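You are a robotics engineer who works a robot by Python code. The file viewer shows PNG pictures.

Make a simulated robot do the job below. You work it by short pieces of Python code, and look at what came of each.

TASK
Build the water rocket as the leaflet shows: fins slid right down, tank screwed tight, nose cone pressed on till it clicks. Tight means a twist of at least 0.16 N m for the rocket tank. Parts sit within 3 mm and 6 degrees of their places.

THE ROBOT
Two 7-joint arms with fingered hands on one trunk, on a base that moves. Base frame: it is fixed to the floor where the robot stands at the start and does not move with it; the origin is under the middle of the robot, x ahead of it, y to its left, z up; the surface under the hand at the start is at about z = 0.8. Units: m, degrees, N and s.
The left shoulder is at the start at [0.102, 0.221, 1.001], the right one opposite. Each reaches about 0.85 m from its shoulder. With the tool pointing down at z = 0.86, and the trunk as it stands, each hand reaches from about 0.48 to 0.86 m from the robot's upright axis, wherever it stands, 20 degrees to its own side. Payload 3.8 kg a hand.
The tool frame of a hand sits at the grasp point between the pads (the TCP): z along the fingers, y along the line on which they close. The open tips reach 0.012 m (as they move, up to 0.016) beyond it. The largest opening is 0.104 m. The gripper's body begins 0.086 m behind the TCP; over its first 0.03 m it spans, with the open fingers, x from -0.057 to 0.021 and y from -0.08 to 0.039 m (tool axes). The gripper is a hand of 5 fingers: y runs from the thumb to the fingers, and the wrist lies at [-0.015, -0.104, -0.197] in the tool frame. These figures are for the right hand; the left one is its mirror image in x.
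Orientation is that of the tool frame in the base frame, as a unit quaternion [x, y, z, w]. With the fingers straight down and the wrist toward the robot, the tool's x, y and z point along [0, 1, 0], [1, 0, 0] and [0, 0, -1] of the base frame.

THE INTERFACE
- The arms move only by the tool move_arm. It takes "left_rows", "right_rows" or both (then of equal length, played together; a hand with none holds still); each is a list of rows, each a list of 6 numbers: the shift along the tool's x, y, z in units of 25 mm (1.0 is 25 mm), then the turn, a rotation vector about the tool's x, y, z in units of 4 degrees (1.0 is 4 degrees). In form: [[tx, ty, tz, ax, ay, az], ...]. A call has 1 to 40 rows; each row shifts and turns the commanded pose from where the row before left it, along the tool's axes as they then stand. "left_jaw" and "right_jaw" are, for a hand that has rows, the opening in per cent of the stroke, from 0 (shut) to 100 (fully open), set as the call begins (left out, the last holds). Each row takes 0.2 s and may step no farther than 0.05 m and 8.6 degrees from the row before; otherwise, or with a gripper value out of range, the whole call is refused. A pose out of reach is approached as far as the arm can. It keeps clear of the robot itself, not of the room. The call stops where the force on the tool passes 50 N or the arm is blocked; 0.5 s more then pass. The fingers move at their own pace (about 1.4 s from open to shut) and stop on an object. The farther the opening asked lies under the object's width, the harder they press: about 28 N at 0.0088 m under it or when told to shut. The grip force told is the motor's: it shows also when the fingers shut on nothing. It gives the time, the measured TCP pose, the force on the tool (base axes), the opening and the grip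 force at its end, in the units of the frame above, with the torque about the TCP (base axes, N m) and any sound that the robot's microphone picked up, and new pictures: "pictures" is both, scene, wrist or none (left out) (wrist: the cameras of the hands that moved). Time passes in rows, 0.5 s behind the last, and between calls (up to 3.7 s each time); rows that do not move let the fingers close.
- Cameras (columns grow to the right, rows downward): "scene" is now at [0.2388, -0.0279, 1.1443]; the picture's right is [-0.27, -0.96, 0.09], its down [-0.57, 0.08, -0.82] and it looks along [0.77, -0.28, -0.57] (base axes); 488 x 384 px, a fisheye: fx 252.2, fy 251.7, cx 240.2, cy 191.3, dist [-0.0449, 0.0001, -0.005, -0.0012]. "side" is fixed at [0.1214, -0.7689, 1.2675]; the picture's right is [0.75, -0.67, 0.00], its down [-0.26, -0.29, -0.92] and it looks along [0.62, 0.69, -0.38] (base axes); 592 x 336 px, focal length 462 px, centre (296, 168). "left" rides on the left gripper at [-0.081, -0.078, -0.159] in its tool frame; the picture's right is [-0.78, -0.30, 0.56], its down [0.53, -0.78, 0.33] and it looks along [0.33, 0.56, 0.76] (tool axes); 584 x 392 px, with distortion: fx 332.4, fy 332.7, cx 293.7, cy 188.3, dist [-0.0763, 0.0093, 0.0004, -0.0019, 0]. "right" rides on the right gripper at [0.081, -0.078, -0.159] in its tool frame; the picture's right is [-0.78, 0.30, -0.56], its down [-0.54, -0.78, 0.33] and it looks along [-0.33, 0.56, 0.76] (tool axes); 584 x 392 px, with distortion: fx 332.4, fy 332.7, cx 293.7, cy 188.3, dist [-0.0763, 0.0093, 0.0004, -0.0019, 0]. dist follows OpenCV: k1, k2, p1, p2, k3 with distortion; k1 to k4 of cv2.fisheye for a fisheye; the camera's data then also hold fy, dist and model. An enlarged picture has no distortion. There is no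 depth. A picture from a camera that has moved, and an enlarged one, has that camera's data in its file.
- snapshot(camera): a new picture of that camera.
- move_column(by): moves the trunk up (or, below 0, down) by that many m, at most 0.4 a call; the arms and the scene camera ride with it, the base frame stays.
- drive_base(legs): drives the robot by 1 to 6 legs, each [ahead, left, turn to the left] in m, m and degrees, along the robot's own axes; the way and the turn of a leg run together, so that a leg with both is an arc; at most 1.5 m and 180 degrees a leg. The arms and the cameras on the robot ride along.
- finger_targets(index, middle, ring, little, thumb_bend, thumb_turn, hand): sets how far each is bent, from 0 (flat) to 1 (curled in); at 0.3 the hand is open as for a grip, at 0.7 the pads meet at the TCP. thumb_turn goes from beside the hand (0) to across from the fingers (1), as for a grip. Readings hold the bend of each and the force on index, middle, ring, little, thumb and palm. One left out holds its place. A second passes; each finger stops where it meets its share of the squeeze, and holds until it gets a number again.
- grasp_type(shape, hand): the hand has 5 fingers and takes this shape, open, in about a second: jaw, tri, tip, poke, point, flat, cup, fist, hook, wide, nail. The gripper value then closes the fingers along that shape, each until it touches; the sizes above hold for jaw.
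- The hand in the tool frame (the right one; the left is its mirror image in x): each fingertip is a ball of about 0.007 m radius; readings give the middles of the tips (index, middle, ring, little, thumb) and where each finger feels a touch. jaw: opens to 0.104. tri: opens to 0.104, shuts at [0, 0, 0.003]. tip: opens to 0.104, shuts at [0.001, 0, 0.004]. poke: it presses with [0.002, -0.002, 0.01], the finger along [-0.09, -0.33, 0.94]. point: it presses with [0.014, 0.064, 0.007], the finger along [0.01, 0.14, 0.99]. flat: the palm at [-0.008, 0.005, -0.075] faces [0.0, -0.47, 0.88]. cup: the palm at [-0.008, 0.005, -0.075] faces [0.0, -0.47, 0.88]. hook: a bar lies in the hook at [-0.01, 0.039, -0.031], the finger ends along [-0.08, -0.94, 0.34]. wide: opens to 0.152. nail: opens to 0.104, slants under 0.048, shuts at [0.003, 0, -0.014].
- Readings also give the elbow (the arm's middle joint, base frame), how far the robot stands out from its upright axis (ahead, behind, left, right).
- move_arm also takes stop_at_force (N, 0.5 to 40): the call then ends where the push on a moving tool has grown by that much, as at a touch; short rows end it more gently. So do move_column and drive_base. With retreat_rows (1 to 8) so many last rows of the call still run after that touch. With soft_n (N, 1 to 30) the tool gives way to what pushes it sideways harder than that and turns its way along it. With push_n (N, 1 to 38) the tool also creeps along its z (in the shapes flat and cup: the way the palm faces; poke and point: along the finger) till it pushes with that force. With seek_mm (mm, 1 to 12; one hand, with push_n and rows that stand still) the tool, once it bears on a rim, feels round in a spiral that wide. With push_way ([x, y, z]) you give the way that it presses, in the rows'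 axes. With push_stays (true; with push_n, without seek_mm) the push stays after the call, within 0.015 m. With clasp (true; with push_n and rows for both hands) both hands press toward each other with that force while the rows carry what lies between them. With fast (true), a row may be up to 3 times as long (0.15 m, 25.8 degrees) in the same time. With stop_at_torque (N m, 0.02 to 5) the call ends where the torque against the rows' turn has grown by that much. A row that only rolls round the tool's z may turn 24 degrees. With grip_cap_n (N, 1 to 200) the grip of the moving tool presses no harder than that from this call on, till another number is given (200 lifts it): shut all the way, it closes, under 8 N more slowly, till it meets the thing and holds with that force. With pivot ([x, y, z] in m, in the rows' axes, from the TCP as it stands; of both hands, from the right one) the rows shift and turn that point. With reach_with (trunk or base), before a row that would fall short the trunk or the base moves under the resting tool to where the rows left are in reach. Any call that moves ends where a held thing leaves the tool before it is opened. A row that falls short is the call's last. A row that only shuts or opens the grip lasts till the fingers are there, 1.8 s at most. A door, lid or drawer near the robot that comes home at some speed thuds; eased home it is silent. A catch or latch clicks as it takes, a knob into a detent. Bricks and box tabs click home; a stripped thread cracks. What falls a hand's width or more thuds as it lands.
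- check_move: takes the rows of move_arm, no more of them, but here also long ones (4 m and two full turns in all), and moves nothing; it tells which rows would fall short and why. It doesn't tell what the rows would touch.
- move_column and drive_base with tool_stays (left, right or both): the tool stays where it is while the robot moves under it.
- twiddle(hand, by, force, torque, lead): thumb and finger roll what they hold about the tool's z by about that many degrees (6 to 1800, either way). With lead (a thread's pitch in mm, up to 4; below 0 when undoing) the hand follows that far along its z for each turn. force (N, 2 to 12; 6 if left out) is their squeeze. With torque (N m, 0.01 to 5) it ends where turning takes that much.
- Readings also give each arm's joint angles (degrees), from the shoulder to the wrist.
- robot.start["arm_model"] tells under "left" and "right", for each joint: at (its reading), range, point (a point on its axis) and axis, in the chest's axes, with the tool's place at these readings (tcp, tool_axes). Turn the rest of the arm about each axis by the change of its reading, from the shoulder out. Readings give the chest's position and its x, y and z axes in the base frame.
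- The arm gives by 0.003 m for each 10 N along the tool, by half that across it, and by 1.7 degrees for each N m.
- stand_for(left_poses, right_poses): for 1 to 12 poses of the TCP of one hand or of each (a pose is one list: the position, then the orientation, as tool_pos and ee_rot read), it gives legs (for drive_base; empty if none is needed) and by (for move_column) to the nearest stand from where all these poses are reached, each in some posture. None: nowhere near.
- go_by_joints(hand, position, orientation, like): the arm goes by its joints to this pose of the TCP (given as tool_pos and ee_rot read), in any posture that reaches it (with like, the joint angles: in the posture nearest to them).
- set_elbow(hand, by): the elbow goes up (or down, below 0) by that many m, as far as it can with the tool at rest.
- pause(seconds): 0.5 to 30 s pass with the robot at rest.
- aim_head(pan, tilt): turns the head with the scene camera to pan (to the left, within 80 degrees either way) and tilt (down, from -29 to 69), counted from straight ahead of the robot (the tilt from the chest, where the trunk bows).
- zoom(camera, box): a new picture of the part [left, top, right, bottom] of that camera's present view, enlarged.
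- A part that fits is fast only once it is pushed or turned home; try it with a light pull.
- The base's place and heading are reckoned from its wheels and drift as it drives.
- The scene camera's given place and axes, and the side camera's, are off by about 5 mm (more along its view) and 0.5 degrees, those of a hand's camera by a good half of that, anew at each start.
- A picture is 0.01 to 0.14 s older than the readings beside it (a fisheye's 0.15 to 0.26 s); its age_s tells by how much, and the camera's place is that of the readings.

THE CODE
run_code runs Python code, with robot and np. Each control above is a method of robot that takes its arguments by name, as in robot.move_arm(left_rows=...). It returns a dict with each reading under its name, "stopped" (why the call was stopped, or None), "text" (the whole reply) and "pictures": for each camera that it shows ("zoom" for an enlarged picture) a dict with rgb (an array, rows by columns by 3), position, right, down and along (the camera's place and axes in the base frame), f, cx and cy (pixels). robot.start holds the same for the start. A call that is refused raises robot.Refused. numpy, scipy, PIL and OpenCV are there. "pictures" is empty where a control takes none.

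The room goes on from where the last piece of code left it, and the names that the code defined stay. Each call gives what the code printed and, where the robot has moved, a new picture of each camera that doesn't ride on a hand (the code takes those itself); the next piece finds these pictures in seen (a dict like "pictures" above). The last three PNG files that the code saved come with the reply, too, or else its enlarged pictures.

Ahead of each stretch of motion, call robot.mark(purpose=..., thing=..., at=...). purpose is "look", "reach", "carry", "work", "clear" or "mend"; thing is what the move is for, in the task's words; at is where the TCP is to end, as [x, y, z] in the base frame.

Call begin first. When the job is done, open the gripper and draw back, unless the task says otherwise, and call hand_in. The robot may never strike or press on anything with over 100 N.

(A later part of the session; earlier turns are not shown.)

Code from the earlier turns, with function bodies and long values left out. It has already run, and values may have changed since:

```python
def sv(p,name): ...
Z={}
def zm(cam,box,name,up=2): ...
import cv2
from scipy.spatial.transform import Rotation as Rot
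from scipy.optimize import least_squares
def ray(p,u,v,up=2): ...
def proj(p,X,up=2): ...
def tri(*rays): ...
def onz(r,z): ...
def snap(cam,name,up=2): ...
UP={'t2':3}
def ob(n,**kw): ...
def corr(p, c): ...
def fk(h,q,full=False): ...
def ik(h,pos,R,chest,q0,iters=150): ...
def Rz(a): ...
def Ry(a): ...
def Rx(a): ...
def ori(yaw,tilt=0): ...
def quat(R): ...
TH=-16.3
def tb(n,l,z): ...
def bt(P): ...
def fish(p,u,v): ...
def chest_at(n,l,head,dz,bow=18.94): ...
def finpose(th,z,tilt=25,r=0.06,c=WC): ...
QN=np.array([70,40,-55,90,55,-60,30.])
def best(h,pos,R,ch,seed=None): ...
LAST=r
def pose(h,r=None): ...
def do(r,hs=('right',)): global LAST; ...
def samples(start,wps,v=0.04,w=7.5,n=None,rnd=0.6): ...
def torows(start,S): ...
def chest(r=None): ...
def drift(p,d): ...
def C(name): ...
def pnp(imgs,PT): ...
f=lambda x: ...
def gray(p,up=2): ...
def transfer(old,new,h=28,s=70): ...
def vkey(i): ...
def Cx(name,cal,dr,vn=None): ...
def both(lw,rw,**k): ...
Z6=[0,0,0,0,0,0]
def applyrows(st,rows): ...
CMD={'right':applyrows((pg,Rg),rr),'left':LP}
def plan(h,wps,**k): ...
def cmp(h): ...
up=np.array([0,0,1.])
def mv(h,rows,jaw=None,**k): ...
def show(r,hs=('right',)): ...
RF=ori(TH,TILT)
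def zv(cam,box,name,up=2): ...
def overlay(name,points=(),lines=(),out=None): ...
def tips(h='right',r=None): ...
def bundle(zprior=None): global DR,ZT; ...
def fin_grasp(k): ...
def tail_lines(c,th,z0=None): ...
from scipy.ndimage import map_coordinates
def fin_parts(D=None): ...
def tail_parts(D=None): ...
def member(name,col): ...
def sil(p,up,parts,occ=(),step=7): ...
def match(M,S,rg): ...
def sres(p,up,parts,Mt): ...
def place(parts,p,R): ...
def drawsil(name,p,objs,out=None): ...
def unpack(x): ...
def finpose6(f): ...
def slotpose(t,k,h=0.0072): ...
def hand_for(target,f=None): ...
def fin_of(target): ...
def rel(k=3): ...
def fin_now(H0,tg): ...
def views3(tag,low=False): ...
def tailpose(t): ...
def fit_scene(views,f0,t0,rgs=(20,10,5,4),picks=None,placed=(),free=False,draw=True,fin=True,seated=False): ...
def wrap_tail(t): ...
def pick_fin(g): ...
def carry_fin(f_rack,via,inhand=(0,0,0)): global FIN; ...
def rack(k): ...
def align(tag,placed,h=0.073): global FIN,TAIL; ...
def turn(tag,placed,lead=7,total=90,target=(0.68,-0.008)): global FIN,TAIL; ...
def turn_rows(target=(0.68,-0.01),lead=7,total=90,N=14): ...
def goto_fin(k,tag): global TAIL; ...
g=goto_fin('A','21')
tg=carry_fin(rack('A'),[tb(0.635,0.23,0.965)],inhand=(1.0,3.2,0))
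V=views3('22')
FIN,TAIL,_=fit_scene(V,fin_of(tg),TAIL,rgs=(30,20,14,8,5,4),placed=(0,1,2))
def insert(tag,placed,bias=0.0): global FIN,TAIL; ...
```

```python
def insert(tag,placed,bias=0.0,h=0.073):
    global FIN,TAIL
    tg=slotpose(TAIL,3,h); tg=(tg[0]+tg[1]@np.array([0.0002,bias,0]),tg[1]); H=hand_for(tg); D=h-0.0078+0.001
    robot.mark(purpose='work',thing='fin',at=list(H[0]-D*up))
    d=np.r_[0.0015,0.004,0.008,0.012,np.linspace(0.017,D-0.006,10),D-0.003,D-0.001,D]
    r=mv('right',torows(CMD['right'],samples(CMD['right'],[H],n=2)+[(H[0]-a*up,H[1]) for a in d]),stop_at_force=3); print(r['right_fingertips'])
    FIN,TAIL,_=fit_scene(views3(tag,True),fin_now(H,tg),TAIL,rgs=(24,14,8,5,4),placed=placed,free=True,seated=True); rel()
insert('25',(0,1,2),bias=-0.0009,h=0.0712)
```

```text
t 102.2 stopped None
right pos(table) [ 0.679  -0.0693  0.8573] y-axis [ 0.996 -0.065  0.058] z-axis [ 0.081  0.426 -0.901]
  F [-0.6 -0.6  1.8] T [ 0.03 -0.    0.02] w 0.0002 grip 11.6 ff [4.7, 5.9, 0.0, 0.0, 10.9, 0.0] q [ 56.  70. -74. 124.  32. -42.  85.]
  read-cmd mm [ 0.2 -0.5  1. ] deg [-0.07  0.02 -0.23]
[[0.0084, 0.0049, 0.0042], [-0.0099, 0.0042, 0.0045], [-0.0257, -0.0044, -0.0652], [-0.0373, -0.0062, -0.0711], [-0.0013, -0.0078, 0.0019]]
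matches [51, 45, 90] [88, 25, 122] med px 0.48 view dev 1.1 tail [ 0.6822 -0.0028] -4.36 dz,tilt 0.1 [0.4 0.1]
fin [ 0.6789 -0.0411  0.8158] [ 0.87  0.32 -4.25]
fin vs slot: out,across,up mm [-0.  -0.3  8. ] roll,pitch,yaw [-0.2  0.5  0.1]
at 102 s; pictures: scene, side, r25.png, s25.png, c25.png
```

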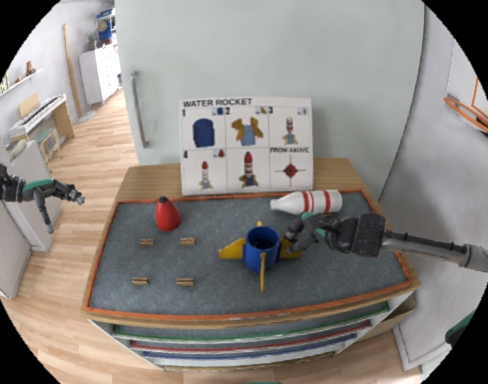

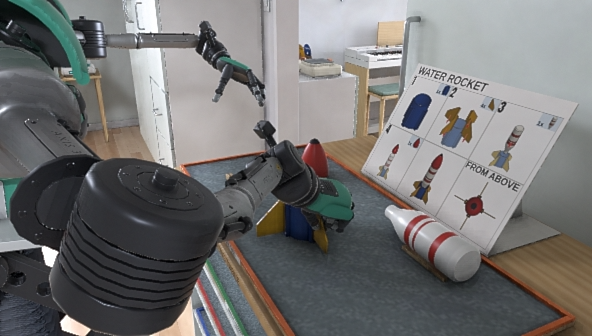

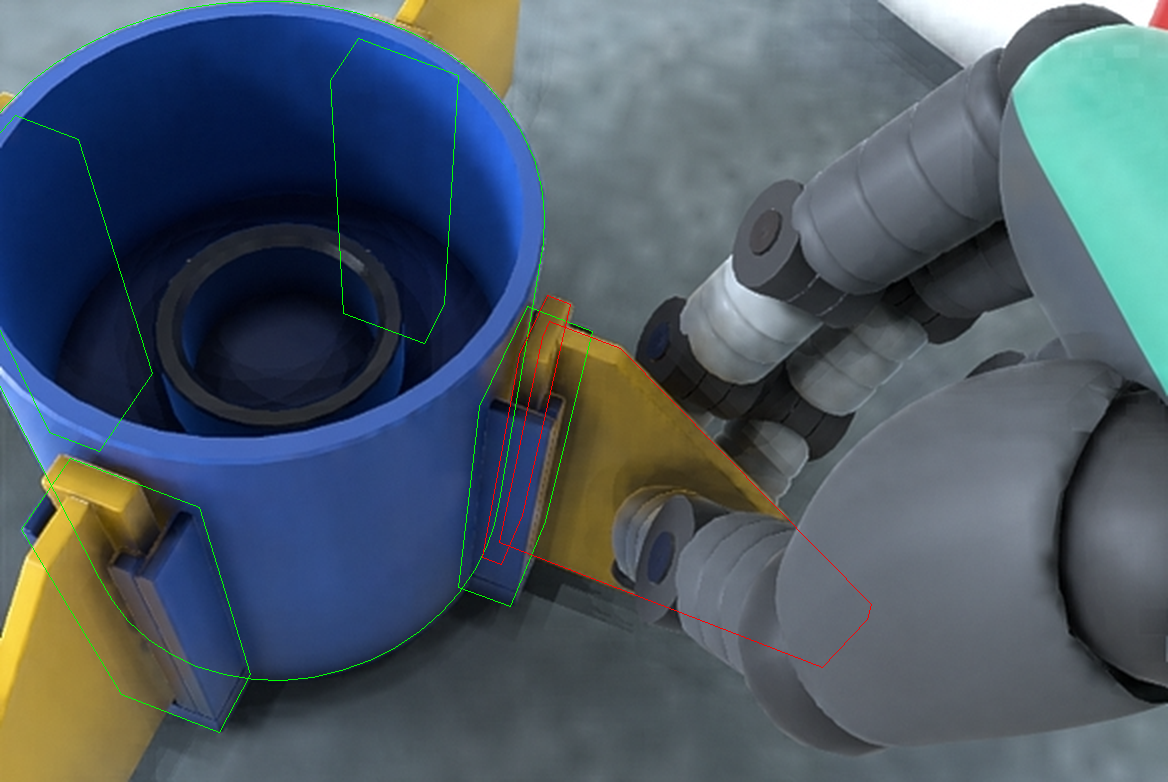

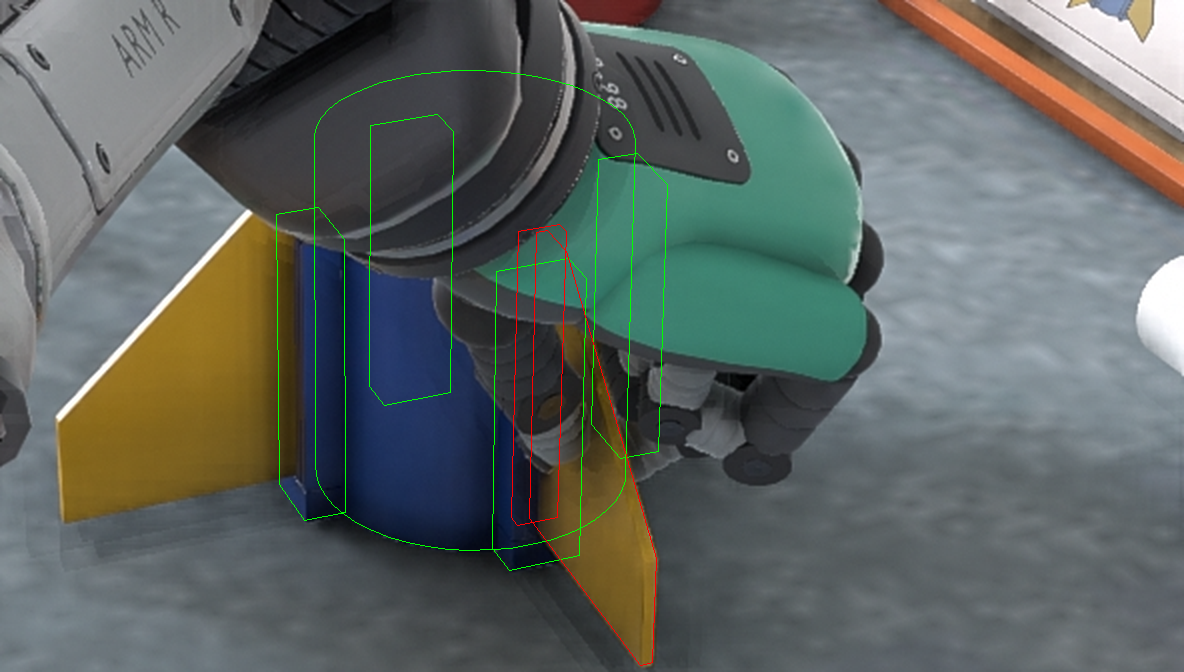

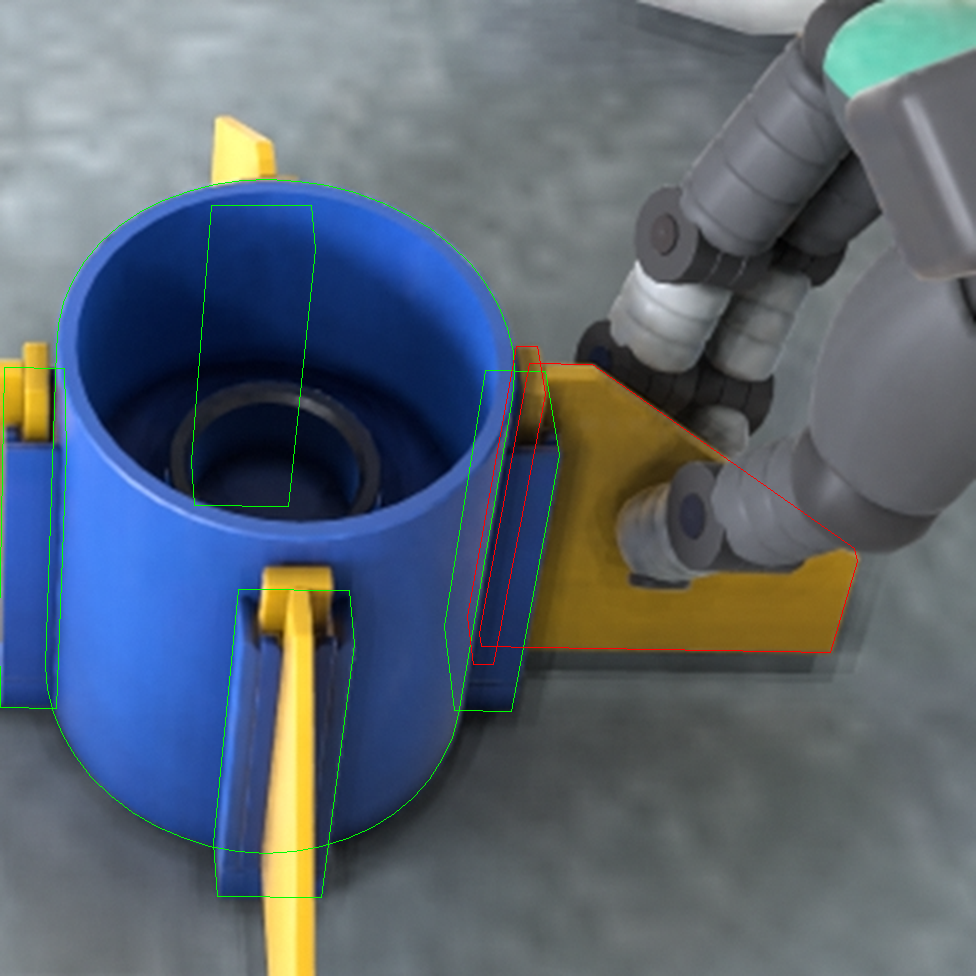

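```python
TAIL[3:]=0
zv('scene',[264,172,348,230],'ck'); zv('side',[375,195,490,290],'sk'); zv('left',[420,20,510,95],'lk')
KD=dict(rn=0.0125,s1=0.015,r2=0.0148,s2=0.026,s3=0.069,R=0.032,s4=0.199,L=0.207,rb=0.026)
AA=np.linspace(0,2*np.pi,40,endpoint=False)
def frus(*prof): return np.array([[r*np.cos(t),r*np.sin(t),s] for s,r in prof for t in AA])
def tank_parts(D=None):
    D=D or KD
    return [frus((0,D['rn']),(D['s1'],D['rn'])),frus((D['s1'],D['rn']),(D['s2'],D['r2'])),frus((D['s2'],D['r2']),(D['s3'],D['R']),(D['s4'],D['R']),(D['L'],D['rb']))]
def axpose(x,R0): return tb(*x[:3]),Rz(TH)@R0@Rot.from_rotvec([x[3],x[4],0]).as_matrix()
def edgeimg(name): return cv2.GaussianBlur(gray(Z[name],UP.get(name,2)).astype(np.float32),(0,0),1.2)
def gmatch(I,S,rg,thr=2.5):
    out=[]; t=np.arange(-rg,rg+0.1,0.5)
    for k,i,j,f,x,nrm in S:
        P=x+np.outer(t,nrm)
        if P.min()<1 or P[:,0].max()>I.shape[1]-2 or P[:,1].max()>I.shape[0]-2: continue
        v=np.stack([map_coordinates(I[...,c],[P[:,1],P[:,0]],order=1) for c in range(3)],1)
        gm=np.linalg.norm(np.gradient(v,0.5,axis=0),axis=1)/1.7; sc=np.minimum(gm,12+0.1*gm)*np.exp(-0.5*(t/rg)**2); c=np.argmax(sc)
        if gm[c]<thr or c in (0,len(t)-1): continue
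        lo,hi=max(0,c-4),min(len(t),c+5); tt=(t[lo:hi]*gm[lo:hi]**3).sum()/(gm[lo:hi]**3).sum(); out.append((k,i,j,f,x+tt*nrm,nrm))
    return out
def fit_rev(views,partsf,D0,x0,R0,rgs=(24,14,8,5,4),dims=False,cams=None,sig=(0.02,0.02,0.02,0.3,0.3),vs=1.0,occ=(),draw=None,extra=None):
    keys=list(D0); nk=len(keys); nv=len(views); x=np.r_[x0,[D0[k] for k in keys],np.zeros(6*nv)]; xi=x.copy()
    I=[edgeimg(v) for v in views]; CV=cams or [C(v) for v in views]
    def un(x): return [corr(c,x[5+nk+6*i:11+nk+6*i]) for i,c in enumerate(CV)],place(partsf(dict(zip(keys,x[5:5+nk]))),*axpose(x,R0))
    def pri(x): return np.r_[(x[5+nk:].reshape(-1,6)/(vs*np.array([0.0007]*3+[0.0025]*3))).ravel(),(x[:5]-xi[:5])/np.array(sig),(x[5:5+nk]-xi[5:5+nk])/(0.002 if dims else 1e-5)]
    for rg in rgs:
        P,K=un(x); Mt=[gmatch(im,sil(p,UP.get(v,2),K,occ=occ,step=9),rg) for v,p,im in zip(views,P,I)]; c=max(1.5,rg/4)
        def res(x):
            P,K=un(x); e=np.concatenate([sres(p,UP.get(v,2),K,m) for v,p,m in zip(views,P,Mt)])
            return np.r_[np.sign(e)*c*np.sqrt(np.log1p((e/c)**2))/3,pri(x)]
        s=least_squares(res,x,x_scale=0.001,max_nfev=15); x=s.x
    P,K=un(x); D=dict(zip(keys,x[5:5+nk]))
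    print('matches',[len(m) for m in Mt],'med px',round(3*np.median(np.abs(s.fun)),2),'view dev',np.round(np.abs(pri(x)[:6*nv]).max(),1),'pose',np.round(x[:3],4),np.round(np.degrees(x[3:5]),2))
    if dims: print({k:round(float(v)*1000,1) for k,v in D.items()})
    for v,p in zip(views,P):
        if draw is None or v in draw: drawsil(v,p,[(K,(0,255,0))]+(extra or []))
    return x[:5],D
RL=Rx(90)  # tank axis toward -l
TK,KD=fit_rev(['tank3','ck','sk','lk'],tank_parts,KD,[0.843,-0.059,ZT+0.032,0,0],RL,dims=True,draw=('tank3','ck','sk'))
# where the curled knuckles lie in the tool frame
pB,RB=tb(0.6257,0.1754,0.8507),RF
for nm,u,xx in [('ring DIP',(650,182),-0.025),('index PIP',(527,158),0.009),('index DIP',(474,272),0.009),('thumb IP',(631,343),0.005),('thumb MCP',(830,250),0.005)]:
    o,d=ray(C('l6'),*u); o=RB.T@(o-pB); d=RB.T@d; print(nm,o+d*(xx-o[0])/d[0])
```

```text
matches [203, 181, 171, 163] med px 0.31 view dev 0.8 pose [ 0.8401 -0.0553  0.8398] [0.08 0.32]
{'rn': 13.2, 's1': 15.6, 'r2': 16.3, 's2': 25.3, 's3': 68.7, 'R': 32.5, 's4': 198.3, 'L': 204.4, 'rb': 27.4}
ring DIP [-0.025  -0.0032 -0.0377]
index PIP [ 0.009   0.0181 -0.0326]
index DIP [ 0.009   0.0098 -0.0085]
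thumb IP [ 0.005  -0.02   -0.0145]
thumb MCP [ 0.005  -0.0308 -0.0493]
at 102 s; pictures: tank3.png, ck.png, sk.png
```

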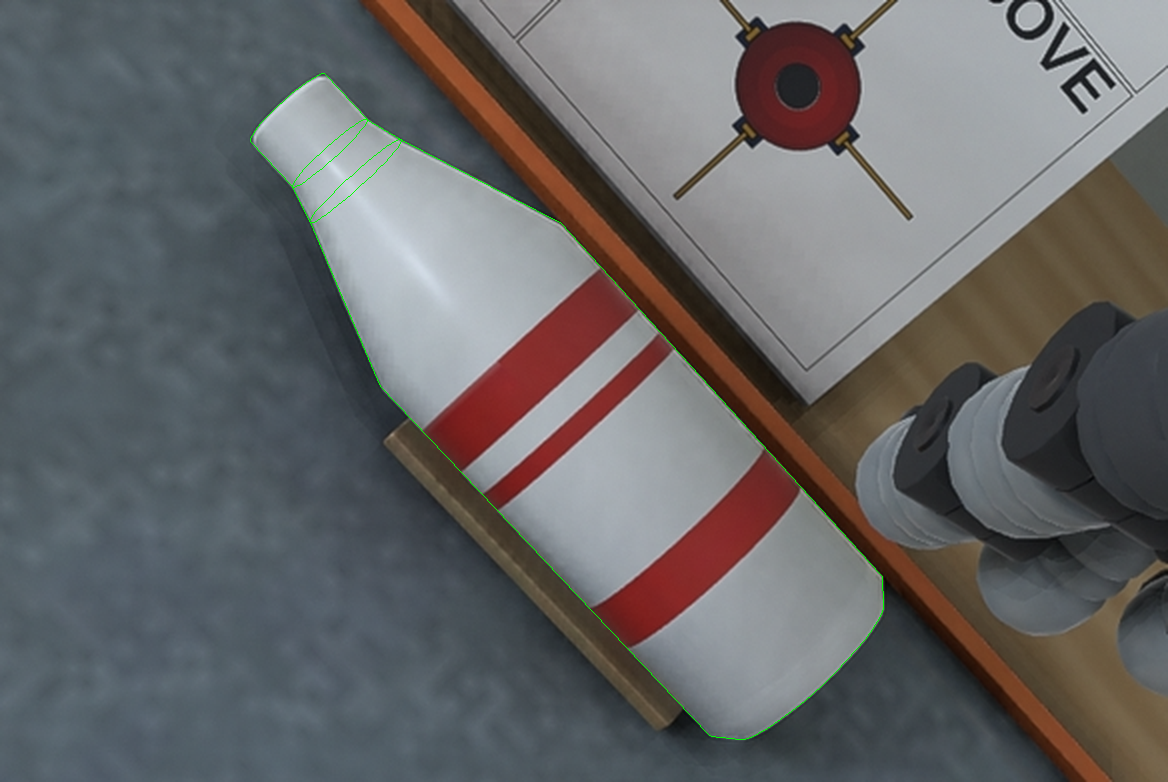

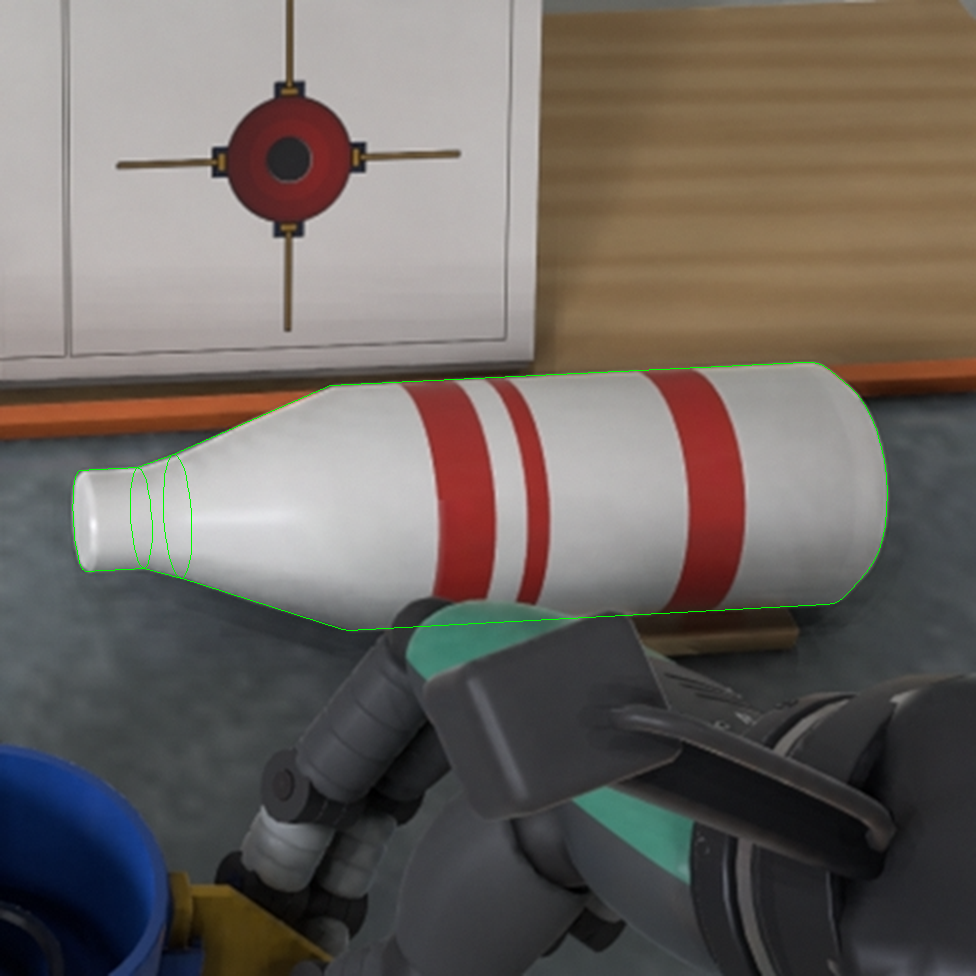

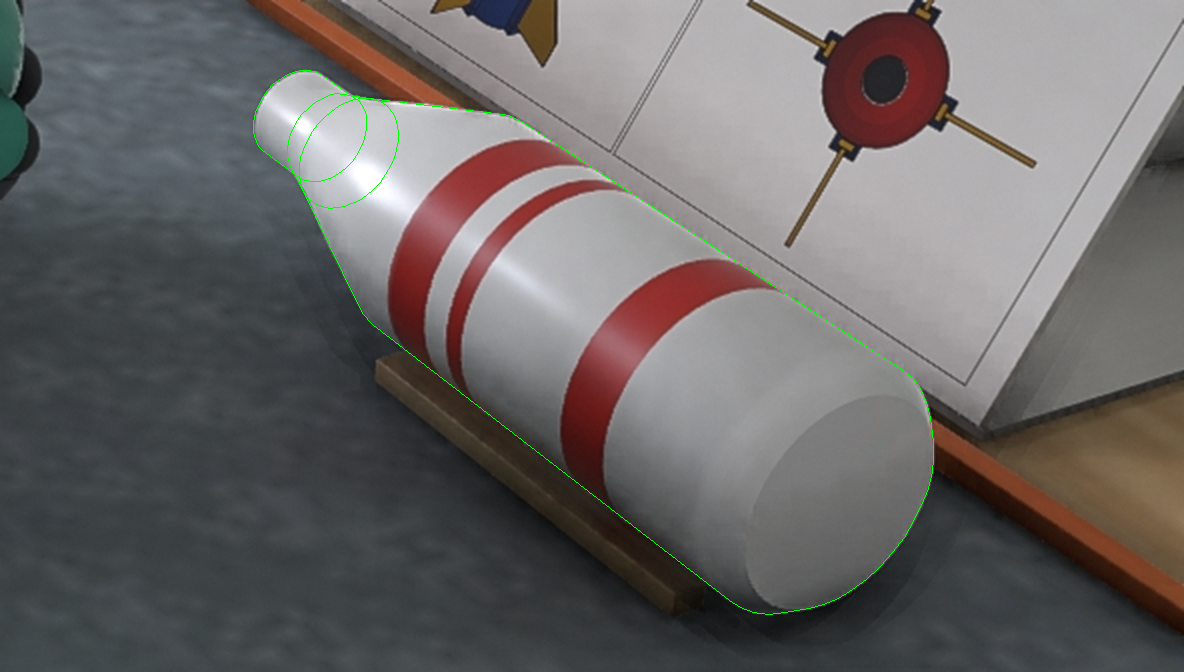

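```python
ch=chest(); print(bt(ch[0]))
TC=tb(TAIL[0],TAIL[1],0); th0=np.degrees(TAIL[2])
def holdpose(th,tilt=65,back=0.0055,z=0.0715):
    R=ori(TH+th-90,-tilt); return TC+np.array([0,0,ZT+z])+Rz(TH+th)@np.array([back,0,0.0015]),R
for th in (th0+45,th0+135):
    for tl in (55,65):
        q,e,m=ik('left',*holdpose(th,tl),ch,QN); T,R,P,A=fk('left',q,True); print('hold',round(th),tl,round(e,4),round(m),np.round(q),'elbow',bt(ch[0]+ch[1]@P[3]),'wrist',bt(ch[0]+ch[1]@P[5]))
q=np.array(LAST['right_joint angles'])
for tl in (20,30):
    q,e,m=ik('right',tb(0.84,-0.195,0.845),ori(TH,tl),ch,QN); print('pick',tl,round(e,4),round(m),np.round(q))
    for y in (60,90,120,150,170):
        q,e,m=ik('right',TC+1.0*up,ori(TH+y,tl-90),ch,q); T,R,P,A=fk('right',q,True); print(' up',y,round(e,4),round(m),np.round(q),'elbow',bt(ch[0]+ch[1]@P[3]))
q=QN
for y in (-60,-30,0,60,120,150):
    q,e,m=ik('right',TC+1.045*up,ori(TH+y),ch,q); T,R,P,A=fk('right',q,True); print('top',y,round(e,4),round(m),np.round(q),'elbow',bt(ch[0]+ch[1]@P[3]))
```

```text
[0.2063 0.0768 1.178 ]
hold 41 55 0.0 37 [ 51.  14. -46.  67.  97. -70.  -7.] elbow [0.4593 0.3504 0.9828] wrist [0.7475 0.1909 0.9818]
hold 41 65 0.0 33 [ 50.  10. -40.  58. 102. -74. -10.] elbow [0.4577 0.3315 0.9769] wrist [0.7588 0.2006 0.9507]
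hold 131 55 0.0 26 [  9.   3. -47. 113. -36. -64. 110.] elbow [0.2758 0.2933 0.8821] wrist [0.4885 0.0625 0.9819]
hold 131 65 0.0 25 [  2.   2. -43. 112. -44. -49. 117.] elbow [0.24   0.2895 0.8803] wrist [0.4788 0.0738 0.9508]
pick 20 0.0 67 [ 53.  49. -48.  76.  69. -48.  21.]
 up 60 0.0 6 [ 40.  39. -59. 138. -15. -79. -13.] elbow [ 0.3977 -0.3072  0.9806]
 up 90 0.0 4 [ 40.  65. -52. 140.  13. -35. -23.] elbow [ 0.347  -0.3972  1.0631]
 up 120 0.0 20 [ 75.  75. -83. 124. -37.  19.  33.] elbow [ 0.3522 -0.4161  1.1378]
 up 150 0.0 45 [ 66.  61. -67.  99. -32.  63.  19.] elbow [ 0.4019 -0.3826  1.0985]
 up 170 0.0 28 [ 78.  49. -78.  79. -27.  87.   9.] elbow [ 0.458  -0.3401  1.1114]
pick 30 0.0 67 [ 47.  47. -38.  71.  79. -48.  12.]
 up 60 0.0 6 [ 54.  44. -64. 138.   3. -82.  -3.] elbow [ 0.4285 -0.3243  1.0279]
 up 90 0.0 6 [ 52.  66. -57. 138.  32. -39. -27.] elbow [ 0.3659 -0.3976  1.0845]
 up 120 0.0 21 [  32.   57.  -28.  123.   99.  -48. -106.] elbow [ 0.3483 -0.3798  1.0304]
 up 150 0.0 28 [  40.   38.  -22.   99.  111.  -87. -132.] elbow [ 0.4067 -0.3112  0.9915]
 up 170 0.0 12 [  56.   35.  -36.   80.  121. -103. -147.] elbow [ 0.4574 -0.2921  1.0299]
top -60 0.0 15 [ 129.   20. -113.  102.   92. -100.  134.] elbow [ 0.495  -0.2166  1.3162]
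top -30 0.0 20 [ 121.   33. -104.  114.   74.  -95.  109.] elbow [ 0.4895 -0.277   1.2764]
top 0 0.0 23 [108.  46. -90. 121.  65. -84.  77.] elbow [ 0.4721 -0.3288  1.2192]
top 60 0.0 33 [ 88.  52. -69. 111.  91. -69.  -2.] elbow [ 0.4523 -0.3545  1.1545]
top 120 0.0 22 [ 91.  36. -71.  82. 119. -93. -69.] elbow [ 0.5029 -0.2903  1.1598]
top 150 0.0 8 [ 100.   26.  -83.   69.  127. -107.  -98.] elbow [ 0.5244 -0.2434  1.1927]
at 102 s; pictures: none, as the robot has not moved
```

```python
def mv2(lr,rr,lj=None,rj=None,**k):
    kw={}
    if lj is not None: kw['left_jaw']=lj
    if rj is not None: kw['right_jaw']=rj
    r=do(robot.move_arm(left_rows=lr,right_rows=rr,**kw,**k),('left','right'))
    assert not r['stopped']
    for h,rows in (('left',lr),('right',rr)): CMD[h]=applyrows(CMD[h],rows); cmp(h)
    return r
HT=th0+45; HP=holdpose(HT,61); back=Rz(TH+HT)@np.array([1,0,0.])
RK=ori(TH,30); GK=tb(0.8403,-0.203,0.846)
p0,R0=CMD['right']
rw=[(p0+0.05*up,R0,0.02),(GK+0.085*up+tb(-0.02,0,0),RK)]
lw=[(tb(0.73,0.25,0.99),ori(TH-38,-53)),(HP[0]+0.025*back+0.055*up,HP[1])]
n=max(len(plan('left',lw)),len(plan('right',rw))+1)
lr=plan('left',lw,n=n); rr=[Z6]+plan('right',rw,n=n-1)
print(n,robot.check_move(left_rows=lr,right_rows=rr)['text'].split('\n')[0])
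robot.mark(purpose='reach',thing='rocket tank (right hand) and tail piece (left hand)',at=list(GK))
r=do(robot.grasp_type(shape='tri',hand='left'),('left',))
r=mv2(lr,rr,lj=92,rj=40)
r=do(robot.grasp_type(shape='jaw',hand='right'))
snap('left','L26'); snap('right','R26');
```

```text
13 every row is in reach
t 103.1 stopped None
left pos(table) [0.7096 0.4603 0.9593] y-axis [ 0.905 -0.426 -0.001] z-axis [-0.301 -0.637 -0.709]
  F [ 0.2  0.4 -0.2] T [-0.01 -0.02  0.01] w 0.102 grip 0.0 ff [0.1, 0.0, 0.0, 0.1, 0.0, 0.0] q [ 68.  68. -63.  62. 136. -77. -28.]
t 106.8 stopped None
left pos(table) [0.7033 0.0185 0.9324] y-axis [ 0.648 -0.762 -0.005] z-axis [-0.668 -0.565 -0.484]
  F [-0.3  0.4  0. ] T [ 0.02  0.02 -0.01] w 0.0971 grip 0.0 ff [0.0, 0.0, 0.0, 0.0, 0.1, 0.0] q [ 70.  23. -71.  64. 131. -63. -11.]
right pos(table) [ 0.8199 -0.2028  0.9296] y-axis [1.    0.    0.003] z-axis [ 0.003  0.5   -0.866]
  F [-0.4  0.5 -0.1] T [-0.01 -0.02  0.  ] w 0.0411 grip 0.1 ff [0.0, 0.0, 0.0, 0.1, 0.1, 0.0] q [ 70.  64. -68.  84.  94. -43.  22.]
  read-cmd mm [-2.   1.5 -3.6] deg [ 0.18  0.21 -0.24]
  read-cmd mm [-0.4  0.2 -1.4] deg [-0.02 -0.18  0.01]
t 107.7 stopped None
right pos(table) [ 0.8198 -0.203   0.9295] y-axis [1.    0.    0.003] z-axis [ 0.003  0.5   -0.866]
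  F [-0.8  0.1  0.9] T [ 0.01 -0.03 -0.02] w 0.0988 grip 0.0 ff [0.0, 0.0, 0.0, 0.0, 0.0, 0.1] q [ 70.  64. -68.  84.  94. -43.  22.]
at 108 s; pictures: scene, side, L26.png, R26.png
```

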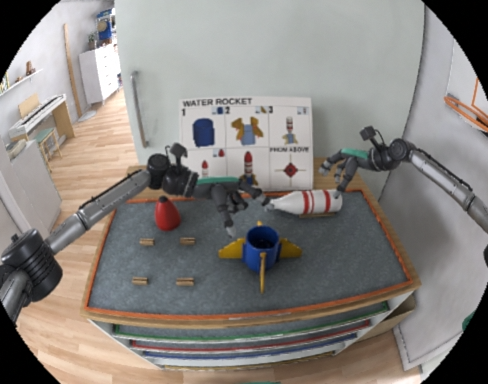

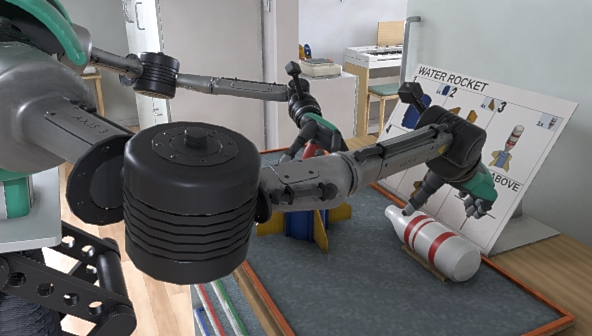

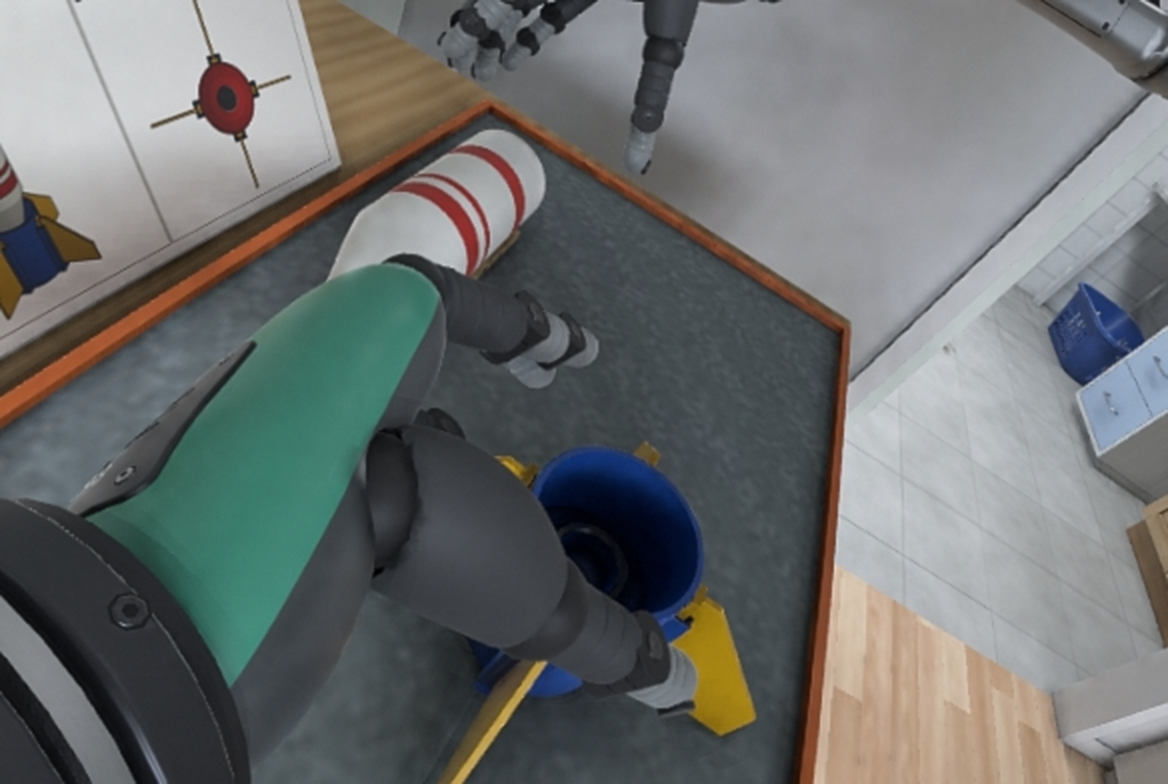

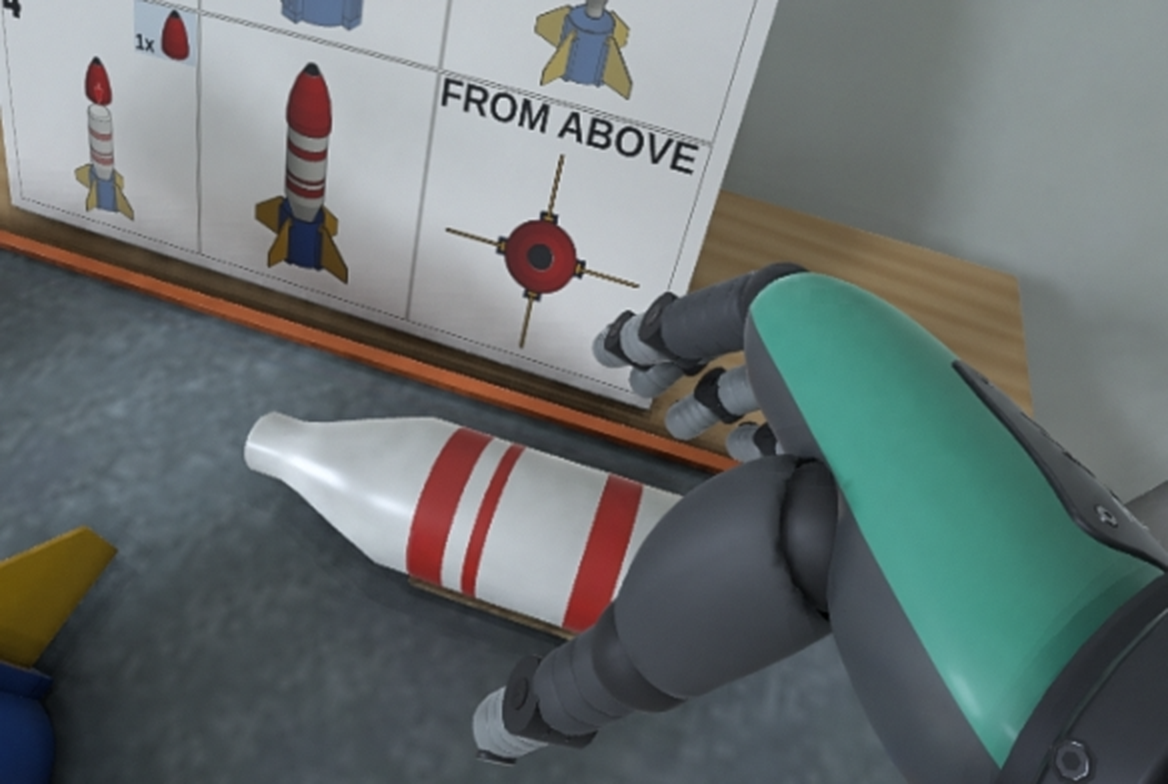

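```python
zv('scene',[210,180,310,298],'c26'); zv('left',[230,190,400,380],'l26'); zv('right',[110,170,340,340],'r26')
FINS=lambda t:[V for k in range(4) for V in place(fin_parts(),*slotpose(t,k,0.0078))]
TKW=place(tank_parts(),*axpose(TK,RL))
ball=lambda c:c+0.007*np.array([[np.cos(a)*np.cos(b),np.sin(a)*np.cos(b),np.sin(b)] for a in AA[::2] for b in np.linspace(-1.4,1.4,9)])
for n in ('c26','l26'): drawsil(n,C(n),[(place(tail_parts(),*tailpose(TAIL)),(0,255,0)),(FINS(TAIL),(255,0,0)),([ball(c) for c in tips('left')],(255,0,255))])
drawsil('r26',C('r26'),[(TKW,(0,255,0))])
```

```text
at 108 s; pictures: c26.png, l26.png, r26.png
```

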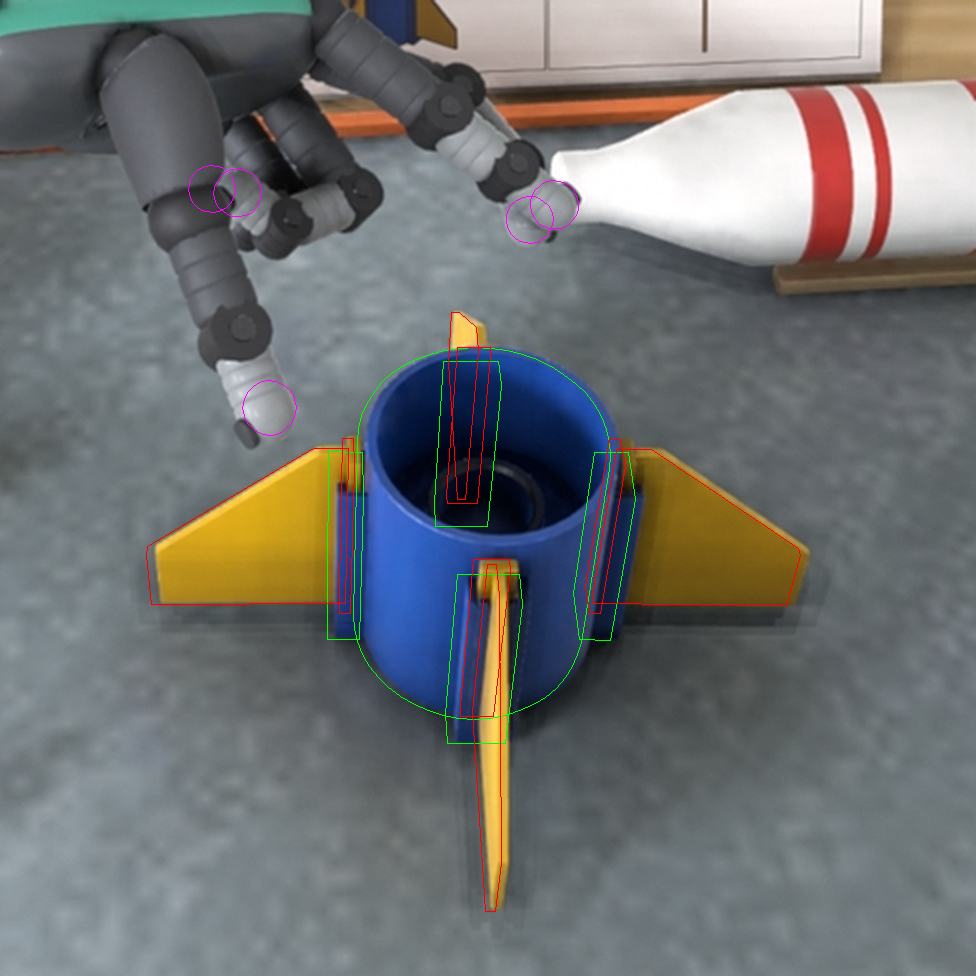

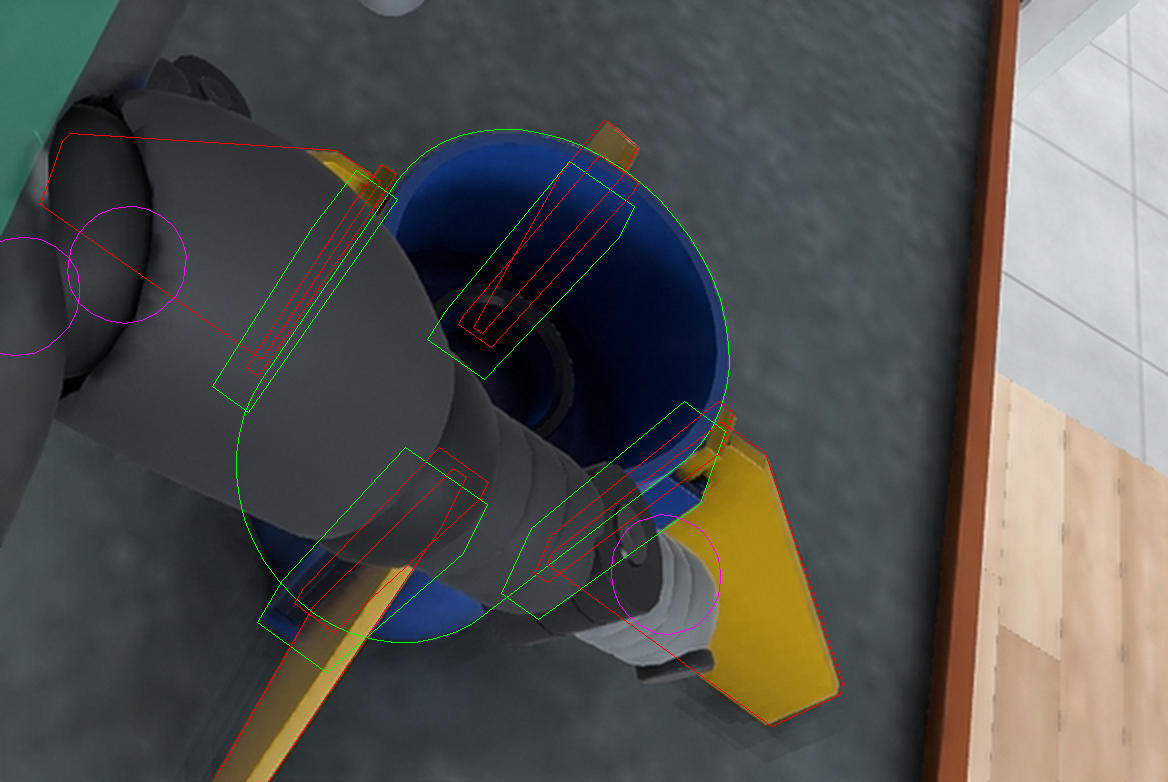

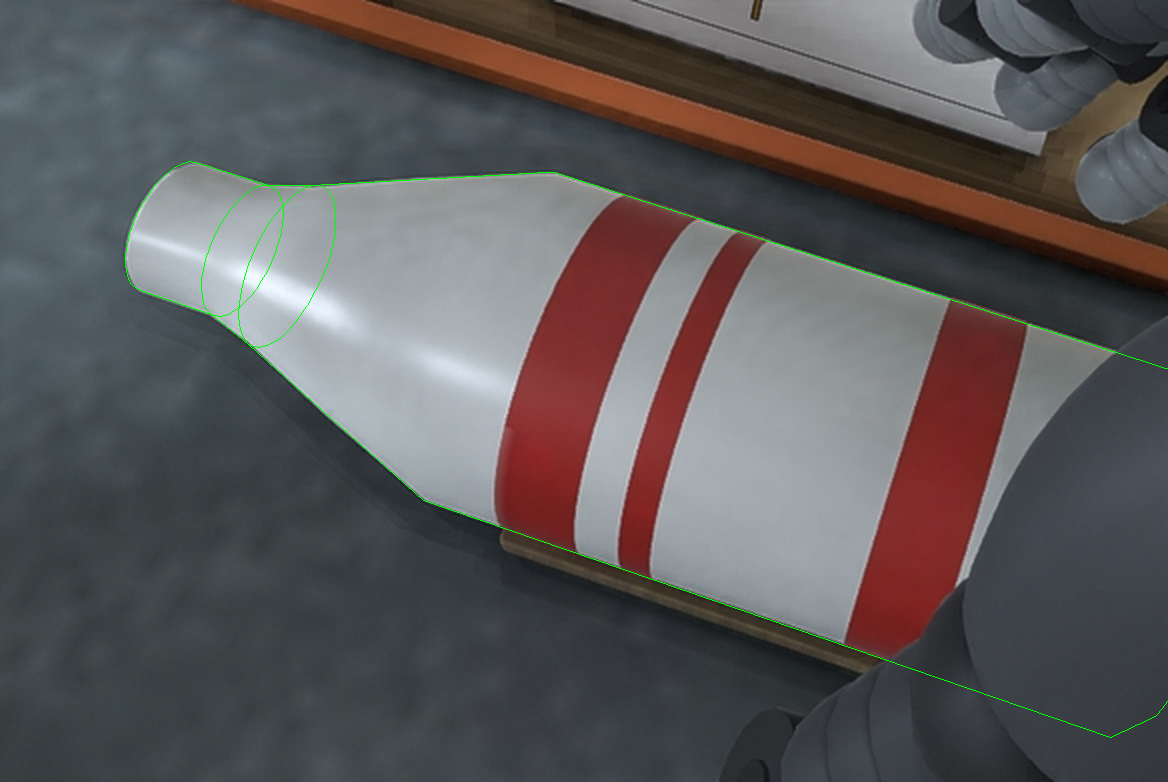

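```python
CMD['left']=(pose('left')[0]+tb(0.0005,-0.0005,0.0007),CMD['left'][1])
lw=[(HP[0]+0.006*back+0.02*up,HP[1],0.015),(HP[0],HP[1],0.012)]
rw=[(GK+0.04*up,RK,0.02),(GK,RK,0.015)]
n=max(len(plan('left',lw)),len(plan('right',rw)))
lr=plan('left',lw,n=n); rr=plan('right',rw,n=n)
print(n,robot.check_move(left_rows=lr,right_rows=rr)['text'].split('\n')[0])
r=mv2(lr,rr,rj=90)
zv('scene',[205,185,350,298],'c27'); snap('left','L27'); snap('right','R27');
```

```text
7 every row is in reach
t 109.6 stopped None
left pos(table) [0.6854 0.002  0.8818] y-axis [ 0.648 -0.762 -0.005] z-axis [-0.668 -0.565 -0.484]
  F [0.3 0.1 0.2] T [-0.02  0.01 -0.03] w 0.0971 grip 0.2 ff [0.1, 0.0, 0.1, 0.0, 0.0, 0.1] q [ 65.  20. -73.  62. 130. -59. -16.]
right pos(table) [ 0.8399 -0.2047  0.8471] y-axis [1.    0.    0.003] z-axis [ 0.003  0.5   -0.866]
  F [ 0.9 -0.3 -0.2] T [-0.   -0.03  0.02] w 0.0945 grip 0.1 ff [0.0, 0.0, 0.1, 0.0, 0.1, 0.0] q [ 63.  55. -67.  71.  98. -37.  11.]
  read-cmd mm [-1.   1.3  0.8] deg [ 0.18  0.21 -0.24]
  read-cmd mm [-0.4 -1.7  1.1] deg [-0.02 -0.18  0.01]
at 110 s; pictures: scene, side, c27.png, L27.png, R27.png
```

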